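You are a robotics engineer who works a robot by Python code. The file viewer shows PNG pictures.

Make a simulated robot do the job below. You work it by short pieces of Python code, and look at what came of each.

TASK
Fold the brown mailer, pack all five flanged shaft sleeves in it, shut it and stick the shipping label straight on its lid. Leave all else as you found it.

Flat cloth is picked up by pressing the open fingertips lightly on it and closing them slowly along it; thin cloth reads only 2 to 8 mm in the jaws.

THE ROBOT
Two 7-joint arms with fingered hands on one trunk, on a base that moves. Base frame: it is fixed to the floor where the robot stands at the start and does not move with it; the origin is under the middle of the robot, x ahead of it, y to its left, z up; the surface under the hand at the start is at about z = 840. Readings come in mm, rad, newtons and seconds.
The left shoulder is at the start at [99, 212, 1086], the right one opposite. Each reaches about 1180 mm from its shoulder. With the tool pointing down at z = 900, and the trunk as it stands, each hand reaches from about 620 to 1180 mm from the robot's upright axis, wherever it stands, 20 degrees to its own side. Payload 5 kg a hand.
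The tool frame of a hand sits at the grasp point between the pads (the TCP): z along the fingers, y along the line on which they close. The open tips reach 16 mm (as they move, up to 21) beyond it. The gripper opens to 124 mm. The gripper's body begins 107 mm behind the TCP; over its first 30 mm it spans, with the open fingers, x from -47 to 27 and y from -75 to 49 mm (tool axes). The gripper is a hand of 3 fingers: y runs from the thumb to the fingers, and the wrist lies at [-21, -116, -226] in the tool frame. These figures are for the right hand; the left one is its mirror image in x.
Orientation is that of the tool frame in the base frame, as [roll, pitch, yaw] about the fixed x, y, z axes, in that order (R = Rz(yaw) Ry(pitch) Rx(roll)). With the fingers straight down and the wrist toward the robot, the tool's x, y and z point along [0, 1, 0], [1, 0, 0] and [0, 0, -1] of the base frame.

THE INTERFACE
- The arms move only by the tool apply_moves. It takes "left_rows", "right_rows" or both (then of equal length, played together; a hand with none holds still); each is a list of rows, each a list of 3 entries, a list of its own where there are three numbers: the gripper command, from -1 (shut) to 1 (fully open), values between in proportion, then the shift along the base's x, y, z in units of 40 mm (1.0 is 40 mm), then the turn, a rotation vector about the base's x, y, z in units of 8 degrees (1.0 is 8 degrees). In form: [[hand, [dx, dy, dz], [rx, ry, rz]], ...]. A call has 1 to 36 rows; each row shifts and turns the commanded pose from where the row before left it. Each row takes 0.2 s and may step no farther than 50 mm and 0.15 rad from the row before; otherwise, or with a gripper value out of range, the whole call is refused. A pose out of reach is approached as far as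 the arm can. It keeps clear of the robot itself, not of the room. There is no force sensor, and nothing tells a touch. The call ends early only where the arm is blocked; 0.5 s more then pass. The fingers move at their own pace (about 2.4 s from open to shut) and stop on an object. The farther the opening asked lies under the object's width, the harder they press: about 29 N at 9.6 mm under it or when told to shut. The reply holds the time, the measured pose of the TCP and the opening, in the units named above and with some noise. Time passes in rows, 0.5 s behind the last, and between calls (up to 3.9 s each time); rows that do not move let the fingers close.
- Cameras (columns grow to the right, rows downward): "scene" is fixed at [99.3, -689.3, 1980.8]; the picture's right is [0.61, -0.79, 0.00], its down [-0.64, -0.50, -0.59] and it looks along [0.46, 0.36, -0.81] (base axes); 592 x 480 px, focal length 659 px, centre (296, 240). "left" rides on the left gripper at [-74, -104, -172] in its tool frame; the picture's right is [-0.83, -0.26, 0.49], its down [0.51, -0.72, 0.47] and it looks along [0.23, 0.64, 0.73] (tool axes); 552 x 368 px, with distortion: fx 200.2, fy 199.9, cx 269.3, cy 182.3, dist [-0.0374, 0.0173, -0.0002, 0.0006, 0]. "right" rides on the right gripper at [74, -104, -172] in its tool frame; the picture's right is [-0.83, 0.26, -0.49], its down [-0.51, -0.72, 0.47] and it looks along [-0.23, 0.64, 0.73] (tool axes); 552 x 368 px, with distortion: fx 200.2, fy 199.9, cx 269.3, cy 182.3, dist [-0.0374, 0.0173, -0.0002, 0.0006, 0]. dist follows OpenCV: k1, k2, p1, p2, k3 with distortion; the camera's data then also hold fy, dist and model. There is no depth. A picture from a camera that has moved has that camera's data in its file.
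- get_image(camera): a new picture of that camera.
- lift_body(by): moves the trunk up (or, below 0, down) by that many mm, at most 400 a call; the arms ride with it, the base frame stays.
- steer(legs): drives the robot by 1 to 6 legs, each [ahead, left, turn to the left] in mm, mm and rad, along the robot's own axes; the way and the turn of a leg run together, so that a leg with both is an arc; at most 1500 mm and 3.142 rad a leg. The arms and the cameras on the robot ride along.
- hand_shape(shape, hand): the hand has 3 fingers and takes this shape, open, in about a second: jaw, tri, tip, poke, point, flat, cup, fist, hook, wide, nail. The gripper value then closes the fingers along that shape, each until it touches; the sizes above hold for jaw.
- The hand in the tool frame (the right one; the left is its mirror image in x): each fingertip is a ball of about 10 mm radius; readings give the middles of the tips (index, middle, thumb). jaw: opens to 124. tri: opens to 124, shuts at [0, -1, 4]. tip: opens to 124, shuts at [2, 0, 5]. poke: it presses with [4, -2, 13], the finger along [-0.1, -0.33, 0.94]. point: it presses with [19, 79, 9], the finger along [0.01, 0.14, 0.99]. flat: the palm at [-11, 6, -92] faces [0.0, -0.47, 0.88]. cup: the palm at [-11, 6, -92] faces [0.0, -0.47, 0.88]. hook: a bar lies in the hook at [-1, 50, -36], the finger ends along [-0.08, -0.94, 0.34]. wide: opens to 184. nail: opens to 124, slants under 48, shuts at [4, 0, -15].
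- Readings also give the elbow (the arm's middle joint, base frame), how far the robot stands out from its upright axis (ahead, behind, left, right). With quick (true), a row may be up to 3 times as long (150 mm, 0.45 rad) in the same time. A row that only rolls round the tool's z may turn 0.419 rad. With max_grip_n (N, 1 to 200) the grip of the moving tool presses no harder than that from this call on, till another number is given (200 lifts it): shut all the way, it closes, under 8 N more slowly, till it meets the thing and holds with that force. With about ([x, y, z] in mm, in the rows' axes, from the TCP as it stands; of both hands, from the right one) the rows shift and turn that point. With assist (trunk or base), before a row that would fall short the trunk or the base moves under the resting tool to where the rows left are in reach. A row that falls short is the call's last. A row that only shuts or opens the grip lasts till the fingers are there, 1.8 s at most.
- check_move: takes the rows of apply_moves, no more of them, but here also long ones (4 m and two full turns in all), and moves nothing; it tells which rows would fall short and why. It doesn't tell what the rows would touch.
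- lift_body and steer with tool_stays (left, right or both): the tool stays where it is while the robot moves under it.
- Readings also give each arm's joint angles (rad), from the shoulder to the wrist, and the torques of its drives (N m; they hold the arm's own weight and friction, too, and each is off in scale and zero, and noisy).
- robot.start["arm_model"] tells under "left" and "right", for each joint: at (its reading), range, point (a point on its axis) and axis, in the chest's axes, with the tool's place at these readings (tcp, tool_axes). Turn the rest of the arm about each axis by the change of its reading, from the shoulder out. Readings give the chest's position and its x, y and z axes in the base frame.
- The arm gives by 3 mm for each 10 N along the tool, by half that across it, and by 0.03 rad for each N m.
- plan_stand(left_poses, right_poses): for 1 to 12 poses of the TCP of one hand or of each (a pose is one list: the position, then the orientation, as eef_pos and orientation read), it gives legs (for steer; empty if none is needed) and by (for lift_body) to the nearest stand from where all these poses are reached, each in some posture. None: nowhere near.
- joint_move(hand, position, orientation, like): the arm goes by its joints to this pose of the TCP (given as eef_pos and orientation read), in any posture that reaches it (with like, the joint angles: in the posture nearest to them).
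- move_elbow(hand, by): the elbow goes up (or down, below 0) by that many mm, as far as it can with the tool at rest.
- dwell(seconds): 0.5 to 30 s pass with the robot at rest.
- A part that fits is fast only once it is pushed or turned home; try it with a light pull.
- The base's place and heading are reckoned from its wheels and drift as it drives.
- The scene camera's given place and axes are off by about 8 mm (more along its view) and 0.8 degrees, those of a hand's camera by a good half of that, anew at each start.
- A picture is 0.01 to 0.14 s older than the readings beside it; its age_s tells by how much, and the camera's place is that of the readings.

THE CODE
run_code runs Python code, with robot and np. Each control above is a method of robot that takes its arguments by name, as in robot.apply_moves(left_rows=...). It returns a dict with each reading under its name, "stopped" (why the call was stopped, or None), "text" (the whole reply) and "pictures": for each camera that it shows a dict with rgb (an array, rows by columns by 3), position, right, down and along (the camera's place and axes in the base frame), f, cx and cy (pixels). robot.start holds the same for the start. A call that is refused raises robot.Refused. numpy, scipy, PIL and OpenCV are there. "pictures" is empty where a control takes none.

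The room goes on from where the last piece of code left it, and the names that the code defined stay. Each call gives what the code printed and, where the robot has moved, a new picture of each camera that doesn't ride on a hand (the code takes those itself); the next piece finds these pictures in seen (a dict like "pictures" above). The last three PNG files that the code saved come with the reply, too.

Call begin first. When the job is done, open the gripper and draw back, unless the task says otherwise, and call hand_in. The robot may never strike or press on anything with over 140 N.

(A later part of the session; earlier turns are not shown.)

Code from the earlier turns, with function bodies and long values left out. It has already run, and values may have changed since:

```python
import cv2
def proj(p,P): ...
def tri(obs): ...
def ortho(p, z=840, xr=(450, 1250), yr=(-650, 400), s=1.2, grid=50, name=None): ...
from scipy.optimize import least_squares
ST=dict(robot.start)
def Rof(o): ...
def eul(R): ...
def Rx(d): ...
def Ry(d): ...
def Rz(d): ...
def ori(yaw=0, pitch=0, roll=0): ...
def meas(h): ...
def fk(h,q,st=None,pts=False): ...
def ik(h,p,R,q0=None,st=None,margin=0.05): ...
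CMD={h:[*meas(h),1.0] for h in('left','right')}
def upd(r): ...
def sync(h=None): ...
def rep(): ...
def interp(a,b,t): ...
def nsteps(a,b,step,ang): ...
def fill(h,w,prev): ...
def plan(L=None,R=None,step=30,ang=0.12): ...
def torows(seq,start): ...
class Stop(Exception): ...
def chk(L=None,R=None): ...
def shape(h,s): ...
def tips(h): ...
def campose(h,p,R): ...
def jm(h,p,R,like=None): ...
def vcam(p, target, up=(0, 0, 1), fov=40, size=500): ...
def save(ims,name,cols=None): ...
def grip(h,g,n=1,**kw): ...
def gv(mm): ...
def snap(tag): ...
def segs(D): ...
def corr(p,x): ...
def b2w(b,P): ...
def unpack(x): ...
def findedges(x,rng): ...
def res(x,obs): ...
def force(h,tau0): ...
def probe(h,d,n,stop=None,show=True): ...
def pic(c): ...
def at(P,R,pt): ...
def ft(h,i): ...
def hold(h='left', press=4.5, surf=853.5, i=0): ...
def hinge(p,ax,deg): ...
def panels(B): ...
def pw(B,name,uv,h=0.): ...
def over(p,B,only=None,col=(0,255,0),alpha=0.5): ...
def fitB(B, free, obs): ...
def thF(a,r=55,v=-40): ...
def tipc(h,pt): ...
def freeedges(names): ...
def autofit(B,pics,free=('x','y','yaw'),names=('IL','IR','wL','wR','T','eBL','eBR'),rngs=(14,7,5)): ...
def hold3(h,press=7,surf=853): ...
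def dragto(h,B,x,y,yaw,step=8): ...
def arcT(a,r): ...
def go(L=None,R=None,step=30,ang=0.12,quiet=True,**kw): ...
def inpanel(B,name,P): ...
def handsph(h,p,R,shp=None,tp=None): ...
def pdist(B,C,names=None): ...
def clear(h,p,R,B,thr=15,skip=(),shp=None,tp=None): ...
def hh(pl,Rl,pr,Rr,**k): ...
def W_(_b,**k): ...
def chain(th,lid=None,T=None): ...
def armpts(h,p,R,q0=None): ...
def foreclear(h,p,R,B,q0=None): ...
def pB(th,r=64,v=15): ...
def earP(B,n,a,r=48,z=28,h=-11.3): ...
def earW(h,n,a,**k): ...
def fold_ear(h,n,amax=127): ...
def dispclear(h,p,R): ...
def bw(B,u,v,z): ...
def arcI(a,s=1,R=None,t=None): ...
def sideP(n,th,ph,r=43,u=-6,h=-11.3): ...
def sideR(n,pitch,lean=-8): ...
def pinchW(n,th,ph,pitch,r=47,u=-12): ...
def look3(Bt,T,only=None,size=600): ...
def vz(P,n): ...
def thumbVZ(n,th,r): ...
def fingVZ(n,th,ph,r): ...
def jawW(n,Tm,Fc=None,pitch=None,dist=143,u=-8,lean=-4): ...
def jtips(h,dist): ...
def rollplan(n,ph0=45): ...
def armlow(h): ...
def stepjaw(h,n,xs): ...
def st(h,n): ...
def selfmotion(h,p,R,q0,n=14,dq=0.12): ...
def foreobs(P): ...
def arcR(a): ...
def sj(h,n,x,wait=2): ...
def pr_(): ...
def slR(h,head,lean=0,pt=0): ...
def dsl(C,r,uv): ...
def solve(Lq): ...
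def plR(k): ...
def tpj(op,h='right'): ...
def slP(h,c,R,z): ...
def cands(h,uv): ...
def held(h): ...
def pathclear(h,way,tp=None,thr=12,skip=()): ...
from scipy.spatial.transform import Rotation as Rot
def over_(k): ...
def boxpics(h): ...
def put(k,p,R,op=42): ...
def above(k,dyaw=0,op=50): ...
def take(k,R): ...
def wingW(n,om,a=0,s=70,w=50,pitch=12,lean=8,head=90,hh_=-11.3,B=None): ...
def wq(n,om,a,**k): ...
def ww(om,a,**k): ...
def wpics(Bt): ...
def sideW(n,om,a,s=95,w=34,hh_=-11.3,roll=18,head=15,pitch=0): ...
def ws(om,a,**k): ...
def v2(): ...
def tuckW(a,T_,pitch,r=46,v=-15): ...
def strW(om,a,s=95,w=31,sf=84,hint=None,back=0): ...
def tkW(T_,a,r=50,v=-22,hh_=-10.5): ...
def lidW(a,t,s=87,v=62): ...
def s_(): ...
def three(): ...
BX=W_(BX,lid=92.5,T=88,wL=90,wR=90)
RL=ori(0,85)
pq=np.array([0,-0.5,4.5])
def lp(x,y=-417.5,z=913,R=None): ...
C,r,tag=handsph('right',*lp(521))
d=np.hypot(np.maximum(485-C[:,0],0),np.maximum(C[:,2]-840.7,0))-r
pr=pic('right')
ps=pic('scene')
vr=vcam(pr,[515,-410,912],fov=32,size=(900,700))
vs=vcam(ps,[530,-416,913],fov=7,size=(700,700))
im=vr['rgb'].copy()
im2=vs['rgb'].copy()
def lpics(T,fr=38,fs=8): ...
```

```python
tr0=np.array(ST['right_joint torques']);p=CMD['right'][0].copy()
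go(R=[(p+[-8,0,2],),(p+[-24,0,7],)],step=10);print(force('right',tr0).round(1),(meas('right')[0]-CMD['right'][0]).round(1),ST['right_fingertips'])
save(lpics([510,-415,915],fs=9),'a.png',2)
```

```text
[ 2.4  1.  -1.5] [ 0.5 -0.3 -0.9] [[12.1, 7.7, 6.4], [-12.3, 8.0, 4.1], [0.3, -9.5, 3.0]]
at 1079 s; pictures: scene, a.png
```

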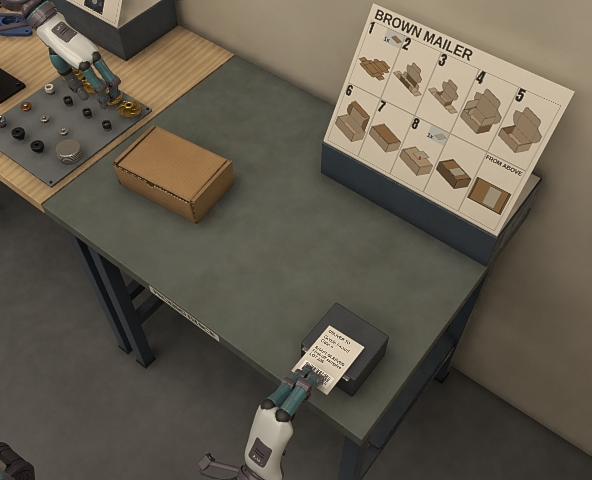

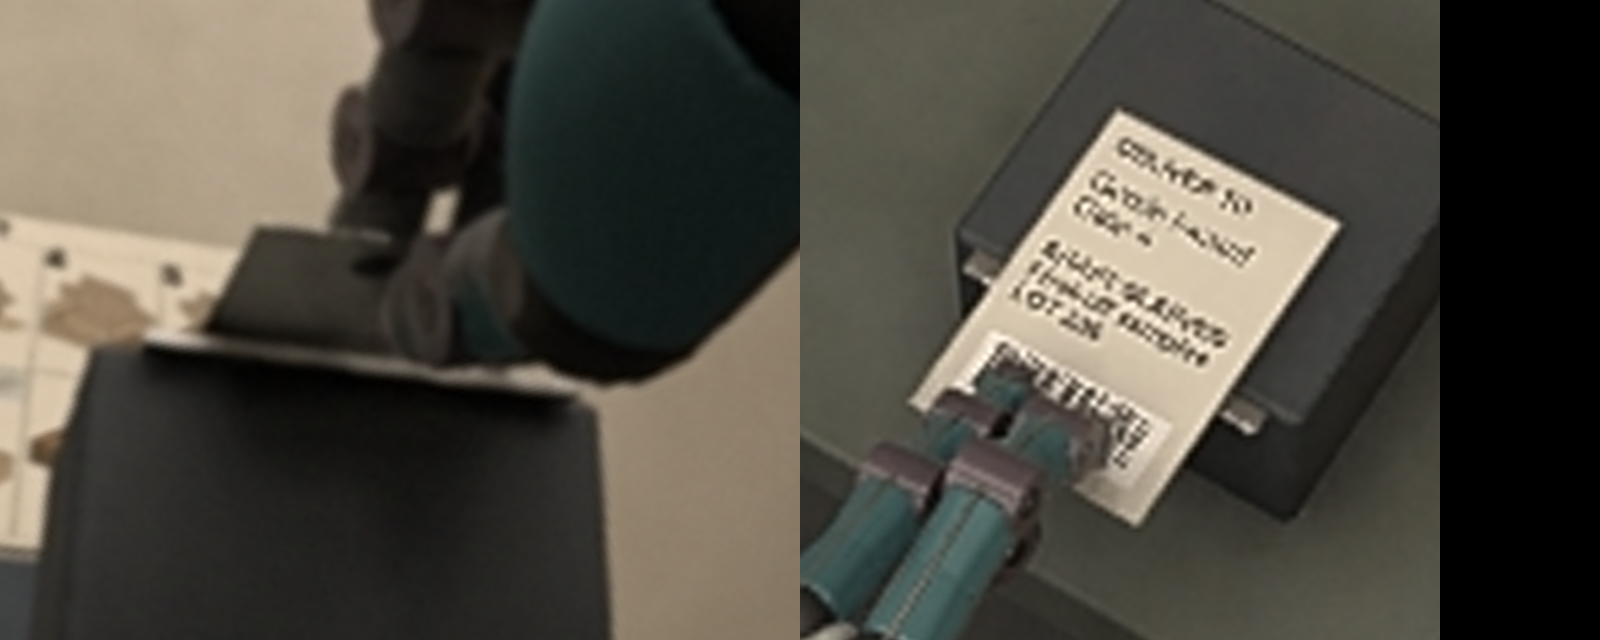

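```python
go(R=[(p+[-40,0,25],),(p+[-40,0,55],ori(0,82))],step=16)
save(lpics(meas('right')[0]+[25,0,0],fr=42,fs=10),'a.png',2)
way=[(np.array([520,-280,975.]),ori(2,80)),(np.array([570,-100,980.]),ori(5,78)),(np.array([640,118,985.]),ori(6.9,77))]
q=np.array(ST['right_joint angles'])
def tclr(p,R,q):
    q,e,P=ik('right',p,R,q);C,r,tag=handsph('right',p,R);w,el=P[5],P[3]
    ts=np.linspace(0,1,13);C=np.r_[C,w+(el-w)*ts[:,None]];r=np.r_[r,np.interp(ts,[0,.15,.3,.5,.65,1],[58,50,72,72,55,65])];tag=tag+['fore']*13
    d=np.hypot(np.maximum(485-C[:,0],0),np.maximum(C[:,2]-840.7,0))-r;print(p.round(0),q.round(2),round(e,3),'elbow',P[3].round(0),'table',d.min().round(0),tag[d.argmin()]);return q
for p_,R_ in way+[(np.array([660,122,942.]),ori(6.9,75)),(np.array([660,122,942.]),ori(6.9,70))]: q=tclr(p_,R_,q)
chk(R=way+[(np.array([660,122,942.]),ori(6.9,75))])
```

```text
[ 520. -280.  975.] [ 0.43  1.14 -1.22  2.06 -1.63 -1.39  2.26] 0.0 elbow [  84. -631. 1136.] table 98.0 th
[ 570. -100.  980.] [ 0.53  0.8  -1.22  2.04 -1.56 -1.23  1.96] 0.0 elbow [ 145. -531. 1023.] table 98.0 th
[640. 118. 985.] [ 0.66  0.35 -1.25  1.77 -1.49 -1.14  1.76] 0.0 elbow [ 232. -343.  948.] table 61.0 fore
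[660. 122. 942.] [ 0.67  0.32 -1.26  1.66 -1.5  -1.13  1.83] 0.0 elbow [ 236. -330.  946.] table 25.0 fore
[660. 122. 942.] [ 0.66  0.33 -1.23  1.71 -1.38 -1.1   1.74] 0.0 elbow [ 232. -332.  945.] table 42.0 fore
every row is in reach
right fingertips at the last pose, as now bent (base frame): [[666.0, 135.0, 947.0], [669.0, 111.0, 949.0], [661.0, 122.0, 933.0]]
at 1081 s; pictures: scene, a.png
```

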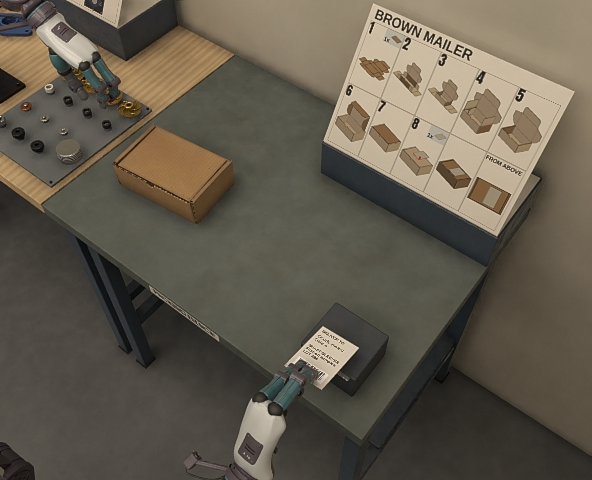

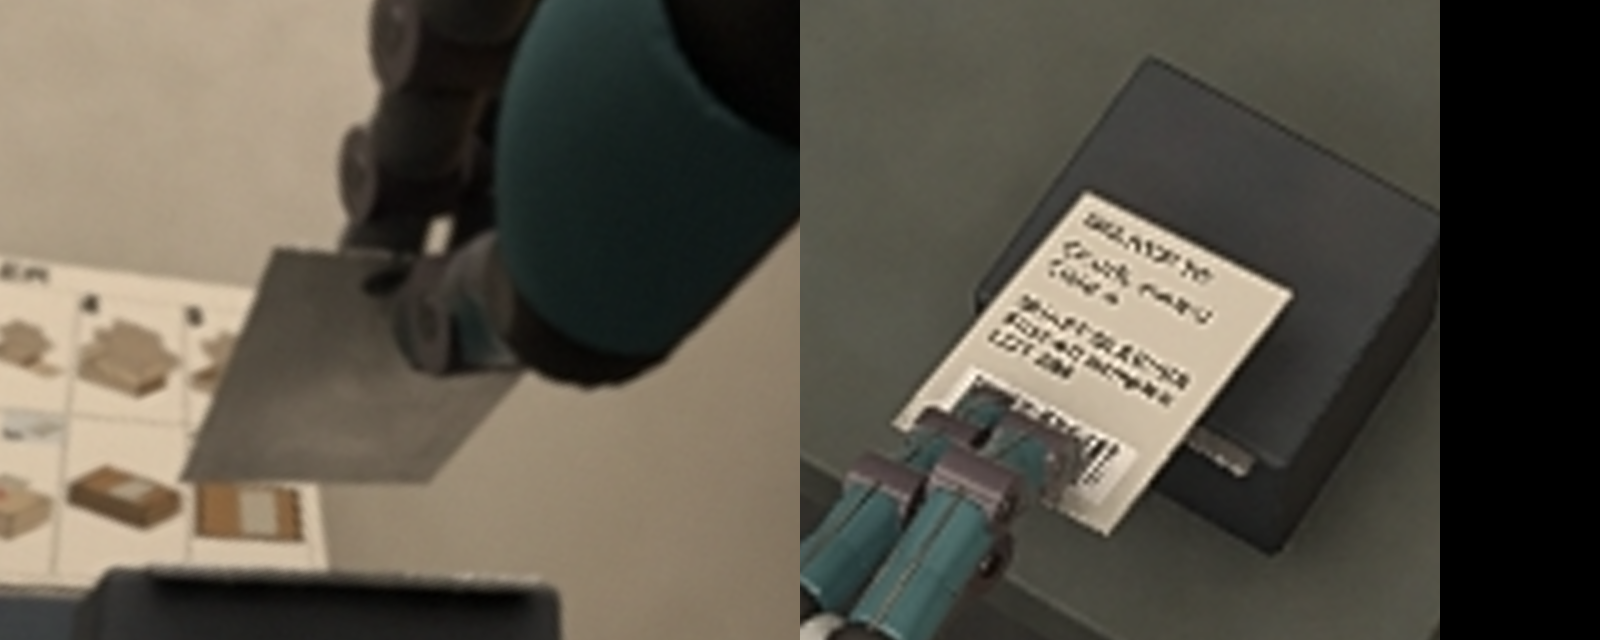

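```python
LW,LL=77.5,116.5
LC={'nl':(0,LW/2),'nr':(0,-LW/2),'fl':(LL,LW/2),'fr':(LL,-LW/2)}
def labpts(x,keys=('nl','fl','fr','nr')):
    R=Rz(x[3])@Ry(x[4])@Rx(x[5]);return np.array([x[:3]+R@[*LC[k],0] for k in keys])
def fitlab(obs,x0):
    f=lambda x:np.concatenate([(proj(p,labpts(x,[k])[0])-px)*np.linalg.norm(labpts(x,[k])[0]-p['position'])/p['f'] for p,k,px in obs])
    s=least_squares(f,np.array(x0,float));print('label',s.x.round(1),'res mm',s.fun.round(1));return s.x
T=meas('right')[0]+[25,0,0]
vr=vcam(pic('right'),T,fov=42,size=(800,640));vs=vcam(pic('scene'),T+[35,0,0],fov=10,size=(640,640))
xl=fitlab([(vr,'nl',(273,249)),(vr,'fl',(182,482)),(vr,'fr',(428,483)),(vs,'fl',(285,192)),(vs,'fr',(493,293)),(vs,'nr',(307,535)),(vs,'nl',(93,425))],[470,-419,970,0,15,0])
pm,Rm=meas('right')[:2];LT=(Rm.T@(xl[:3]-pm),Rm.T@Rz(xl[3])@Ry(xl[4])@Rx(xl[5]));print(LT[0].round(1),LT[1].round(2))
def labnow(pR=None):
    pm,Rm=pR or meas('right')[:2];R=Rm@LT[1];e=Rot.from_matrix(R).as_euler('ZYX',degrees=True);return np.r_[pm+Rm@LT[0],e]
for w in way: print(labpts(labnow(w))[:,2].round(0))
```

```text
label [ 470.  -418.2  973.4    0.3   13.5   -4.9] res mm [-1.4 -1.8 -3.   0.9 -0.3 -0.7  1.6  0.4  2.3  0.1  0.8  1.5 -0.7  1.1]
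[ 0.4  2.6 -7.8] [[ 0.01  1.    0.09]
 [-0.09 -0.09  0.99]
 [ 1.   -0.02  0.09]]
[976. 945. 951. 982.]
[981. 946. 953. 987.]
[986. 949. 956. 993.]
at 1081 s; pictures: none, as the robot has not moved
```

```python
def labW(nx,ny,nz,yaw,pitch,roll=0):
    R=Rz(yaw)@Ry(pitch)@Rx(roll)@LT[1].T;return (np.array([nx,ny,nz])-R@LT[0],R)
fz=lambda u,z:bw(BX,u,0,z)
P=fz(-58,150);w3=labW(*P,6.9,17)
q=np.array(ST['right_joint angles'])
for p_,R_ in [w3,labW(*fz(-54,108),6.9,17),labW(*fz(-54,104),6.9,15)]: q=tclr(p_,R_,q)
go(R=[(way[0][0]+[0,0,8],way[0][1]),(way[1][0]+[0,0,12],way[1][1]),w3],step=28,ang=0.1)
print(armlow('right'),ST['right_fingertips'])
def lv():
    T=bw(BX,0,0,90);return [vcam(pic('left'),T,fov=50,size=(660,660)),vcam(pic('scene'),T,fov=12,size=(660,660)),vcam(pic('right'),T,fov=50,size=(660,660))]
def drawlab(v,x,im=None):
    im=np.ascontiguousarray(v['rgb'].copy() if im is None else im);cv2.polylines(im,[np.round(proj(v,labpts(x))*8).astype(np.int32)],True,(255,0,0),1,cv2.LINE_AA,3);return im
V=lv();xl=labnow()
save([drawlab(v,xl,over(v,BX,['lid','SL','SR','F'])) for v in V],'a.png',3)
```

```text
[666. 123. 989.] [ 0.68  0.3  -1.23  1.69 -1.51 -1.18  1.85] 0.001 elbow [ 243. -318.  947.] table 42.0 fore
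[670. 123. 947.] [ 0.67  0.28 -1.25  1.59 -1.56 -1.2   1.94] 0.0 elbow [ 240. -309.  943.] table 10.0 fore
[670. 124. 943.] [ 0.68  0.27 -1.26  1.56 -1.6  -1.23  1.98] 0.0 elbow [ 242. -306.  943.] table 2.0 fore
low 862 at [425.  85.] elbow [ 255. -323.  951.] disp 184 [[11.8, 6.3, 4.4], [-13.5, 8.0, 4.3], [-1.0, -9.7, 3.1]]
Traceback (most recent call last):
  File "code194", line 14, in <module>
    save([drawlab(v,xl,over(v,BX,['lid','SL','SR','F'])) for v in V],'a.png',3)
          ~~~~~~~^^^^^^^^^^^^^^^^^^^^^^^^^^^^^^^^^^^^^^^
  File "code194", line 12, in drawlab
    im=np.ascontiguousarray(v['rgb'].copy() if im is None else im);cv2.polylines(im,[np.round(proj(v,labpts(x))*8).astype(np.int32)],True,(255,0,0),1,cv2.LINE_AA,3);return im
                                                                   ~~~~~~~~~~~~~^^^^^^^^^^^^^^^^^^^^^^^^^^^^^^^^^^^^^^^^^^^^^^^^^^^^^^^^^^^^^^^^^^^^^^^^^^^^^^^^^^^^
cv2.error: OpenCV(4.12.0) :-1: error: (-5:Bad argument) in function 'polylines'
> Overload resolution failed:
>  - img data type = object is not supported
>  - Expected Ptr<cv::UMat> for argument 'img'
at 1086 s; pictures: scene
```

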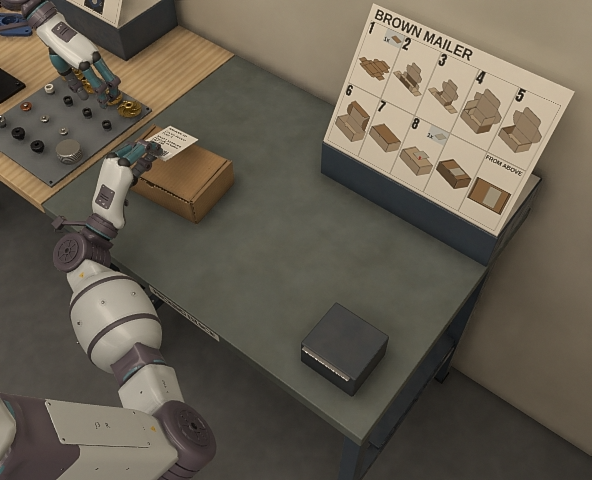

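```python
def drawlab(v,x,im=None):
    im=v['rgb'] if im is None else (im['rgb'] if isinstance(im,dict) else im);im=np.ascontiguousarray(np.array(im).copy())
    cv2.polylines(im,[np.round(proj(v,labpts(x))*8).astype(np.int32)],True,(255,0,0),1,cv2.LINE_AA,3);return im
def lv():
    T=bw(BX,0,0,100);return [vcam(pic('left'),T,fov=55,size=(660,660)),vcam(pic('scene'),T,fov=13,size=(660,660)),vcam(pic('right'),T,fov=50,size=(660,660))]
V=lv();xl=labnow();print(xl.round(1))
save([drawlab(v,xl,over(v,BX,['lid','SL','SR','F'])) for v in V],'a.png',3)
```

```text
[659.4 121.7 993.2   7.1  16.8  -0.1]
at 1086 s; pictures: a.png
```

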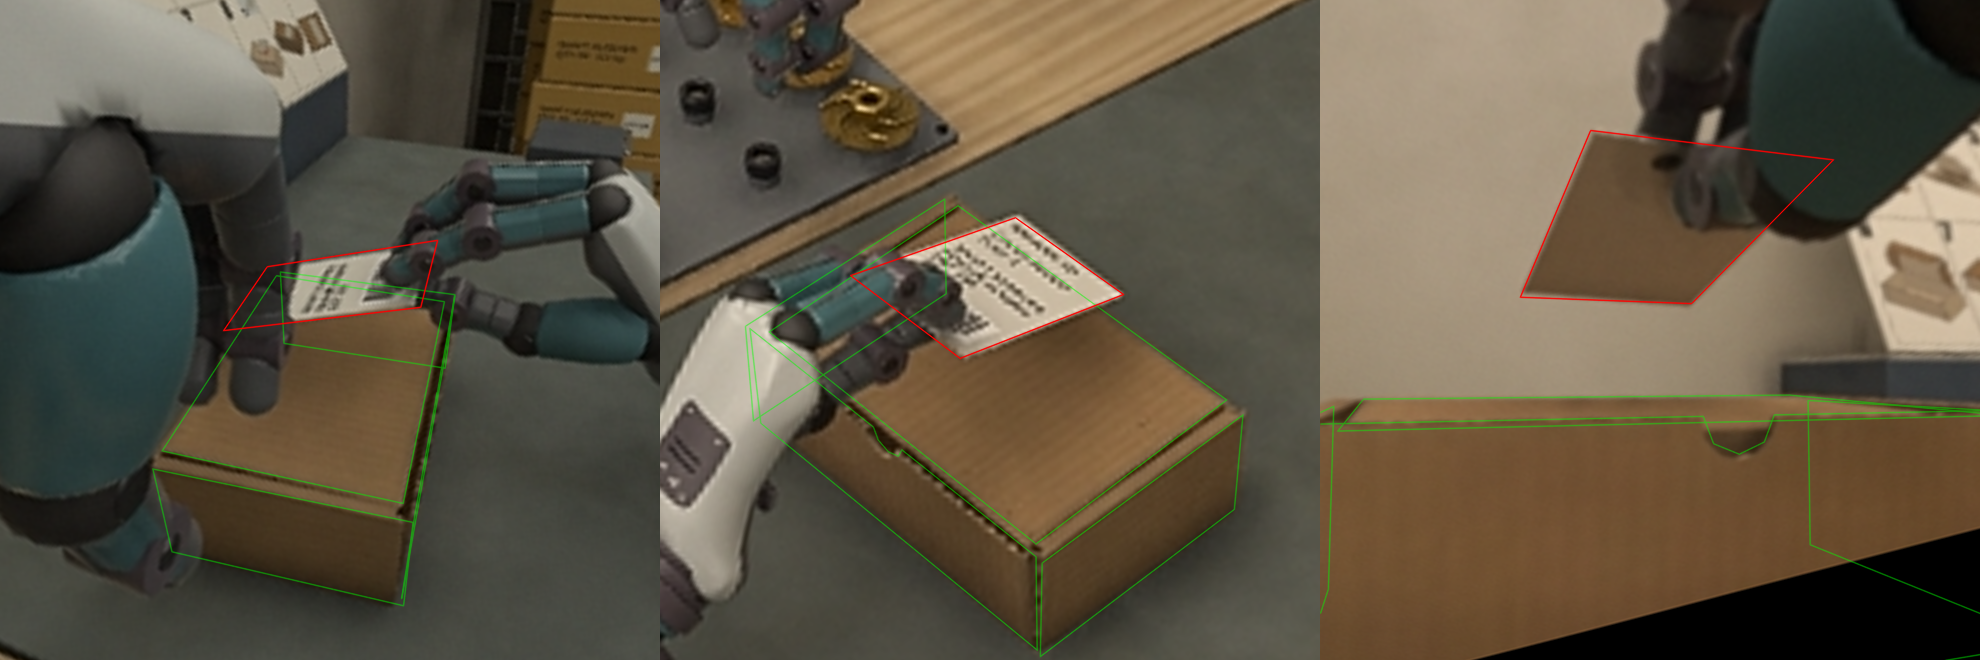

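```python
LIDC=np.array([718.2,129.8]);LY=6.2
def farW(du,dv,dz,pitch,yaw=None,roll=0):
    yaw=LY if yaw is None else yaw
    F=np.r_[LIDC,918.3]+Rz(LY)@np.array([LL/2+du,dv,dz]);Np=F-Rz(yaw)@Ry(pitch)@np.array([LL,0,0]);return labW(*Np,yaw,pitch,roll)
q=np.array(ST['right_joint angles'])
for dz in(12,0):
    w=farW(1,0,dz,21);q=tclr(*w,q);print(clear('right',*w,BX,thr=20))
wl=(np.array([800,310,1020.]),ori(-82,12));chk(L=[wl])
go(L=[wl],step=30);go(R=[farW(1,0,12,21)],step=12,ang=0.06);print(armlow('right'))
pl=pic('left');ps=pic('scene');pr=pic('right');xl=labnow();print(xl.round(1))
T=bw(BX,0,0,85);V=[vcam(pl,T,fov=42,size=(900,900)),vcam(ps,T,fov=11,size=(900,900)),vcam(pr,T,fov=40,size=(900,700))]
save([drawlab(v,xl) for v in V[:2]],'a.png',2);save([drawlab(V[2],xl)],'b.png',1)
save([ortho(ps,917,(630,810),(0,260),s=3.6,grid=20),ortho(pl,917,(630,810),(0,260),s=3.6,grid=20)],'c.png',2)
```

```text
[676. 125. 967.] [ 0.7   0.29 -1.25  1.67 -1.42 -1.19  1.81] 0.0 elbow [ 253. -315.  947.] table 35.0 fore
[]
[676. 125. 955.] [ 0.7   0.28 -1.25  1.65 -1.44 -1.2   1.84] 0.001 elbow [ 251. -313.  946.] table 26.0 fore
['th-F:11', 'th-lid:12', 't2-lid:19', 'th-T:12']
every row is in reach
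left fingertips at the last pose, as now bent (base frame): [[796.0, 279.0, 1022.0], [819.0, 282.0, 1022.0], [796.0, 340.0, 1011.0]]
low 858 at [431.  90.] elbow [ 252. -314.  947.] disp 188
[671.2 122.7 972.    6.3  20.9   0.1]
at 1089 s; pictures: scene, a.png, b.png, c.png
```

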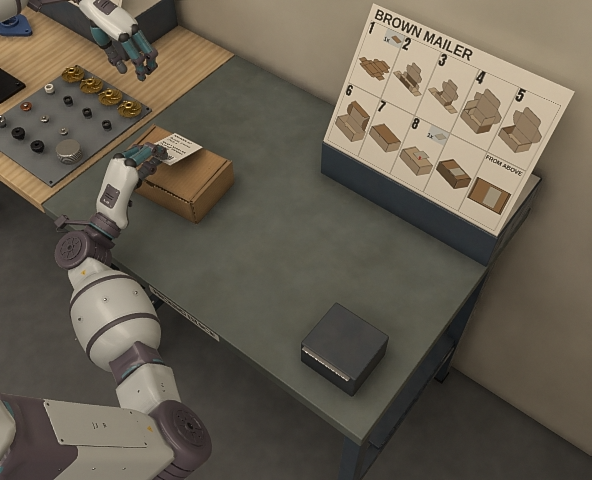

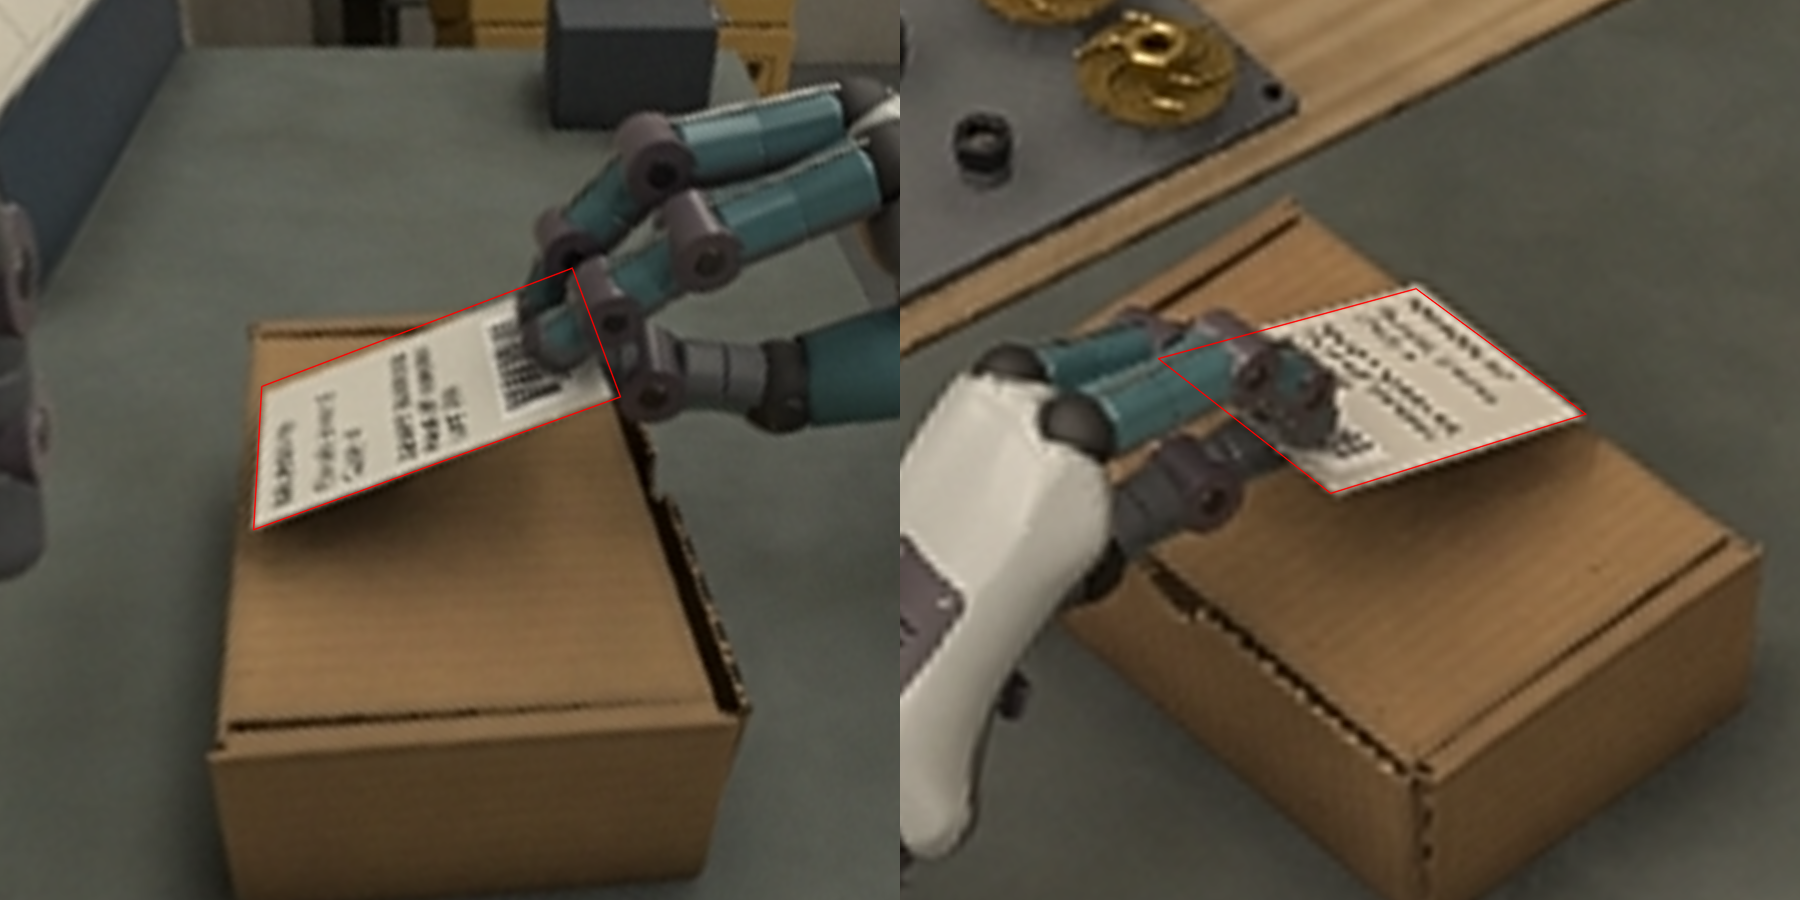

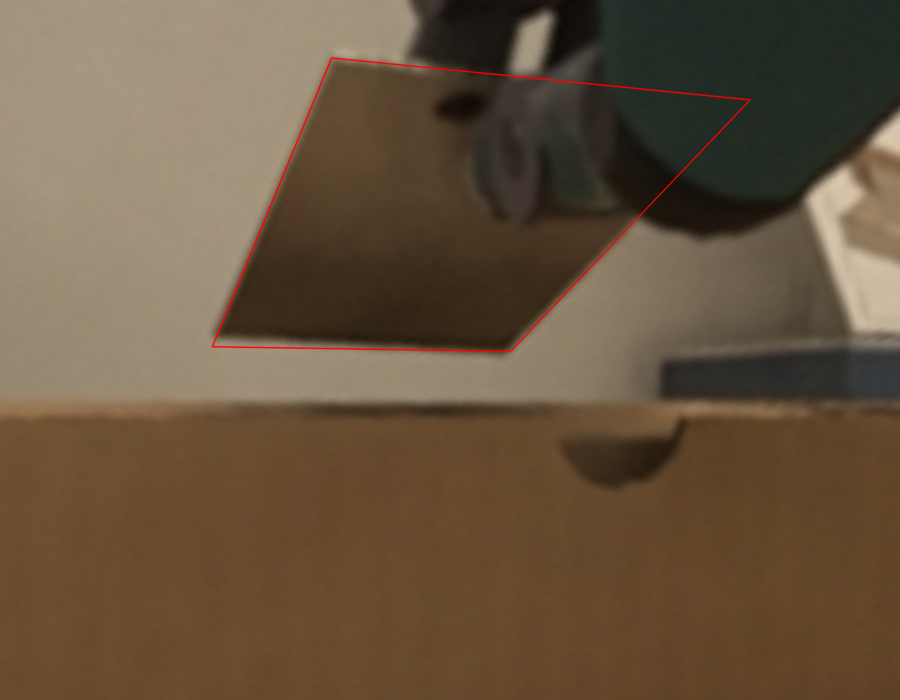

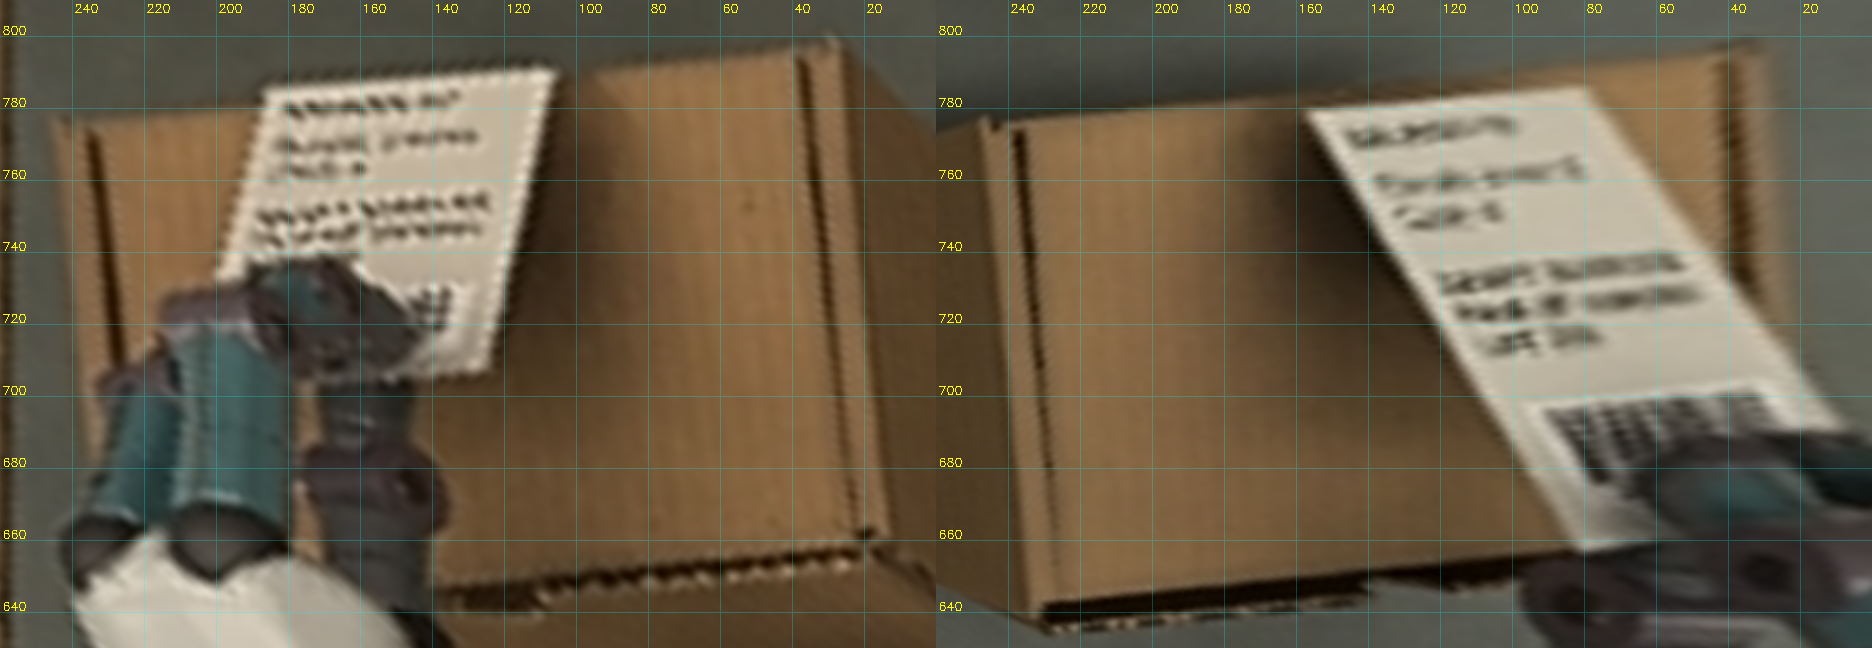

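```python
kwl=dict(pitch=21,yaw=LY+0.7,roll=-1.8)
go(R=[farW(-0.5,0,7,**kwl),farW(-0.5,0,4,**kwl)],step=4,ang=0.03)
def labpics():
    pl=pic('left');ps=pic('scene');pr=pic('right');T=bw(BX,0,0,85)
    return pl,ps,pr,[vcam(pl,T,fov=42,size=(640,640))['rgb'],vcam(ps,T,fov=11,size=(640,640))['rgb'],vcam(pr,T,fov=40,size=(640,640))['rgb']]
pl,ps,pr,a1=labpics();print(labnow().round(1))
save(a1,'a.png',3);save([ortho(ps,921,(630,810),(0,260),s=3.6,grid=20),ortho(pl,921,(630,810),(0,260),s=3.6,grid=20)],'c.png',2)
```

```text
[668.8 122.  965.4   7.1  20.7  -1.7]
at 1090 s; pictures: scene, a.png, c.png
```

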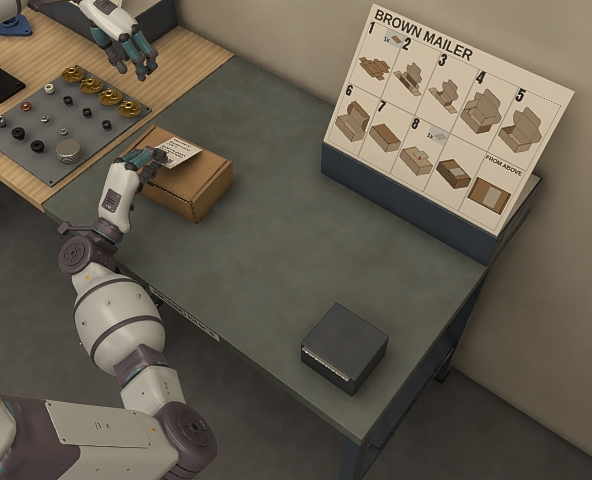

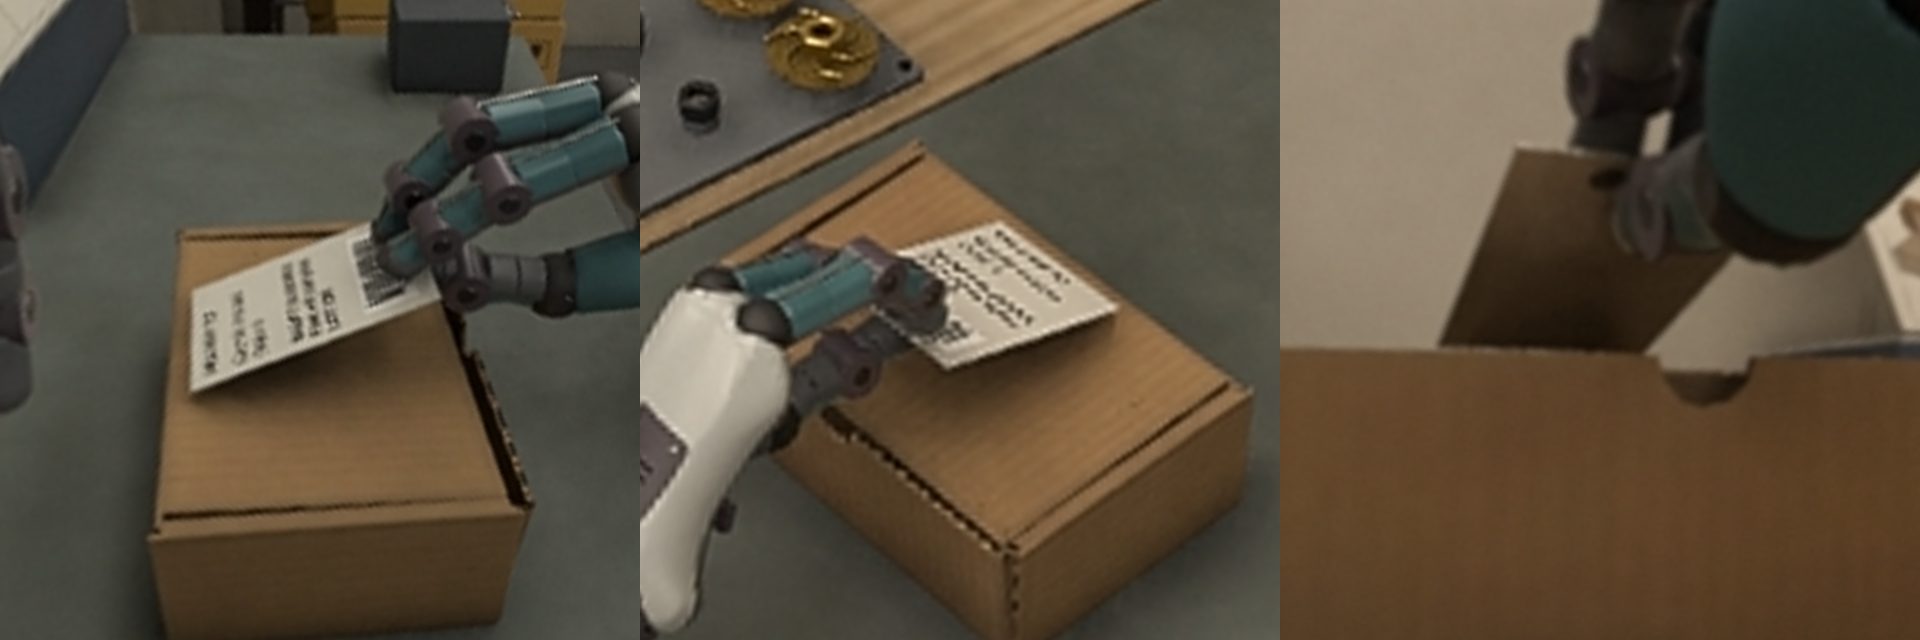

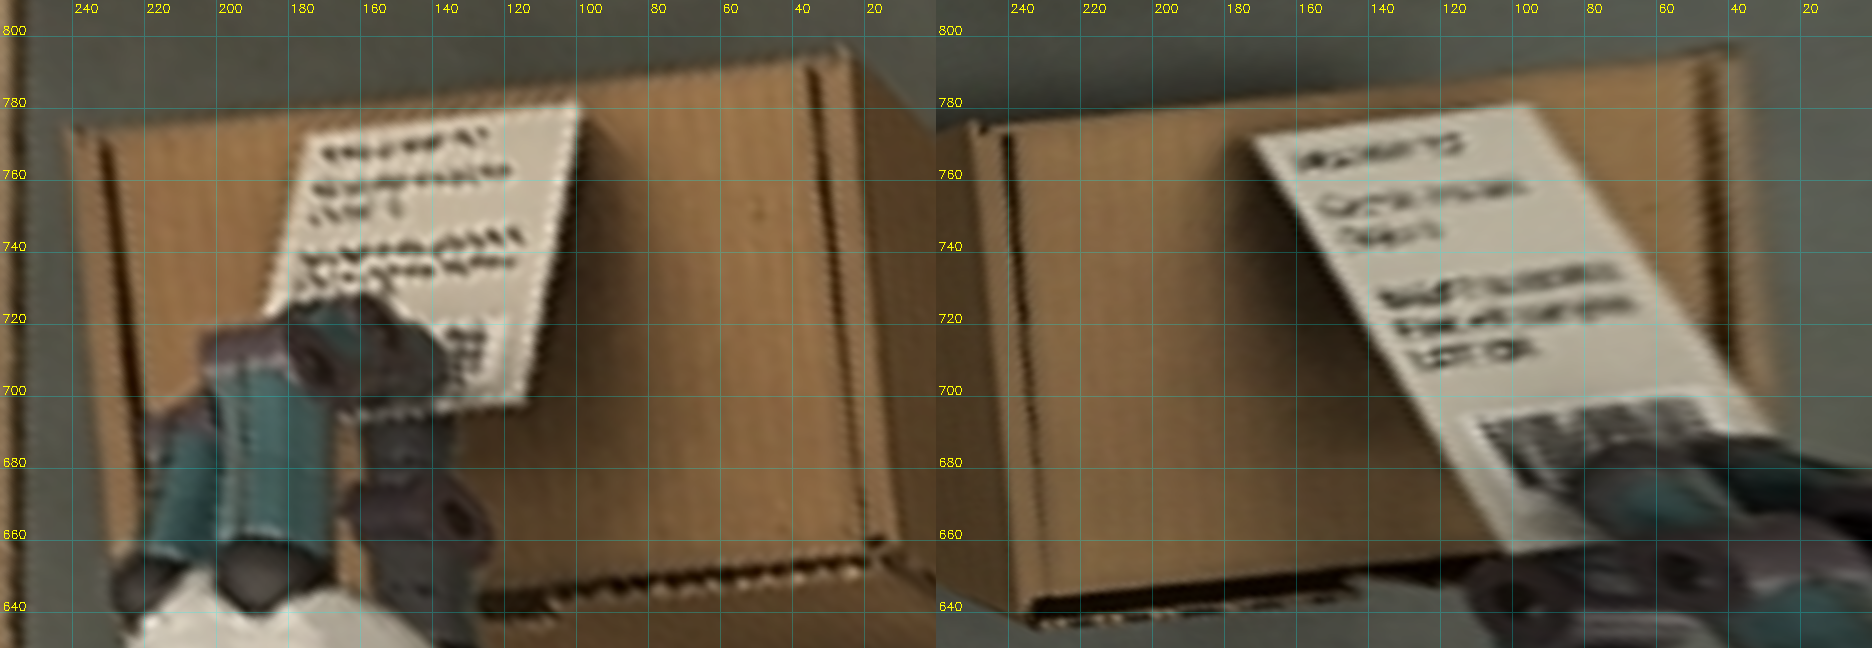

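```python
kwl=dict(pitch=21,yaw=LY+0.25,roll=-1.8)
go(R=[farW(-0.3,0,1,**kwl),farW(-0.3,0,-2,**kwl)],step=3,ang=0.03);print(labnow().round(1),armlow('right'))
pl,ps,pr,a1=labpics()
grip('right',gv(12),1,max_grip_n=200);print(ST['right_opening'],ST['right_fingertips'],(meas('right')[0]-CMD['right'][0]).round(1))
pl,ps,pr,a2=labpics()
save(a1+a2,'a.png',3)
```

```text
[668.2 123.4 958.9   6.6  20.7  -1.7] low 843 at [430.  85.] elbow [ 253. -318.  949.] disp 186
11.7 [[12.6, 16.3, 5.4], [-12.8, 14.8, 3.7], [0.1, -17.0, 2.8]] [ 0.5 -0.3  0.8]
at 1092 s; pictures: scene, a.png
```

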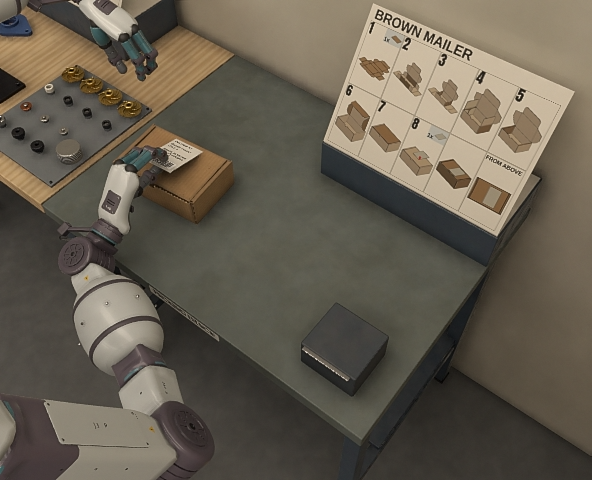

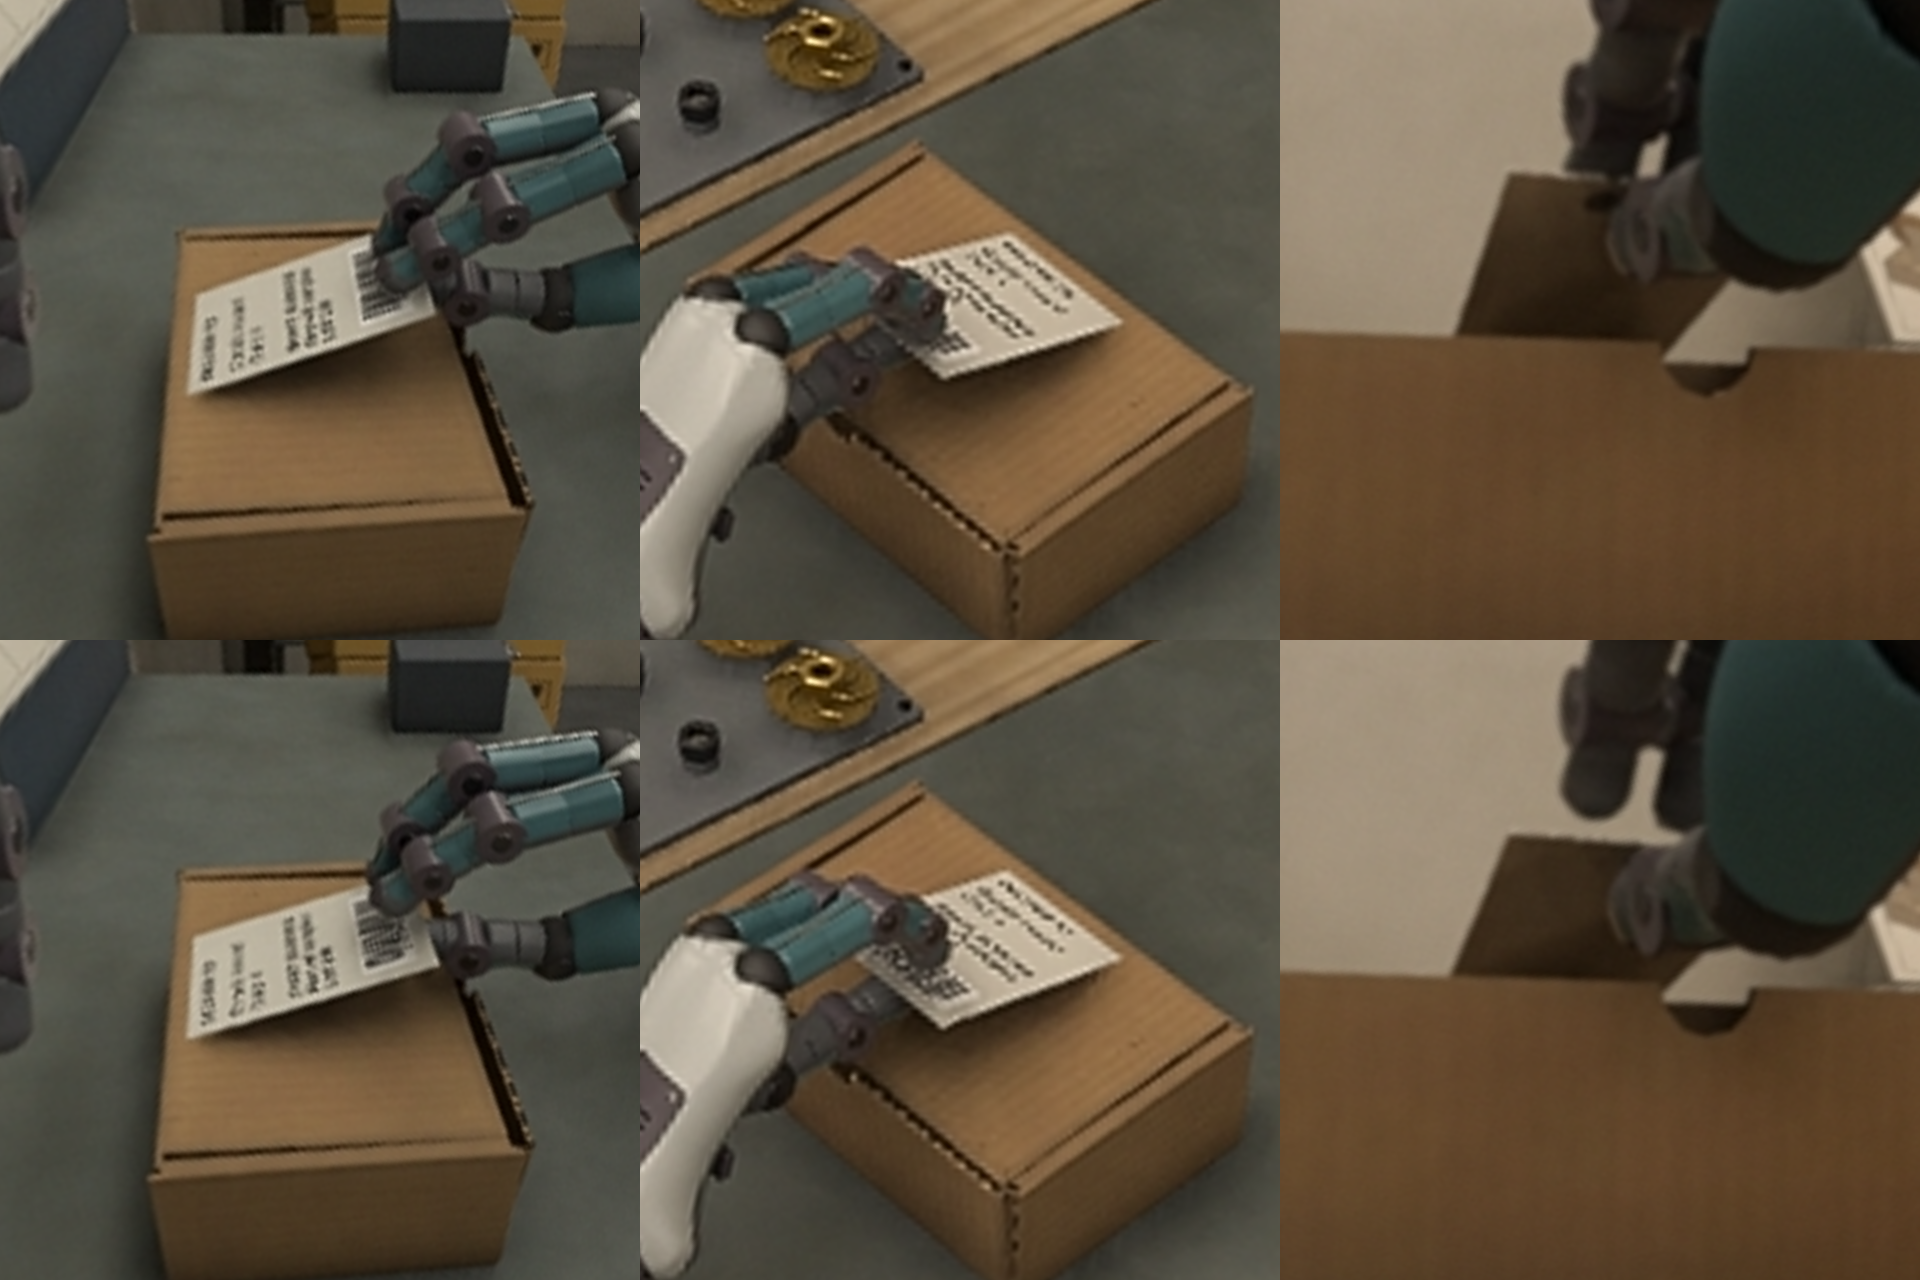

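```python
ub=Rz(LY)@np.array([1,0,0.])
o1=ortho(pl,918.3,(730,810),(70,200),s=6,grid=10)
go(R=[(CMD['right'][0]-5*ub+[0,0,2],)],step=6)
pl,ps,pr,a2=labpics()
o2=ortho(pl,918.3,(730,810),(70,200),s=6,grid=10)
save([o1,o2],'c.png',2);save(a2,'a.png',3)
```

```text
at 1092 s; pictures: scene, c.png, a.png
```

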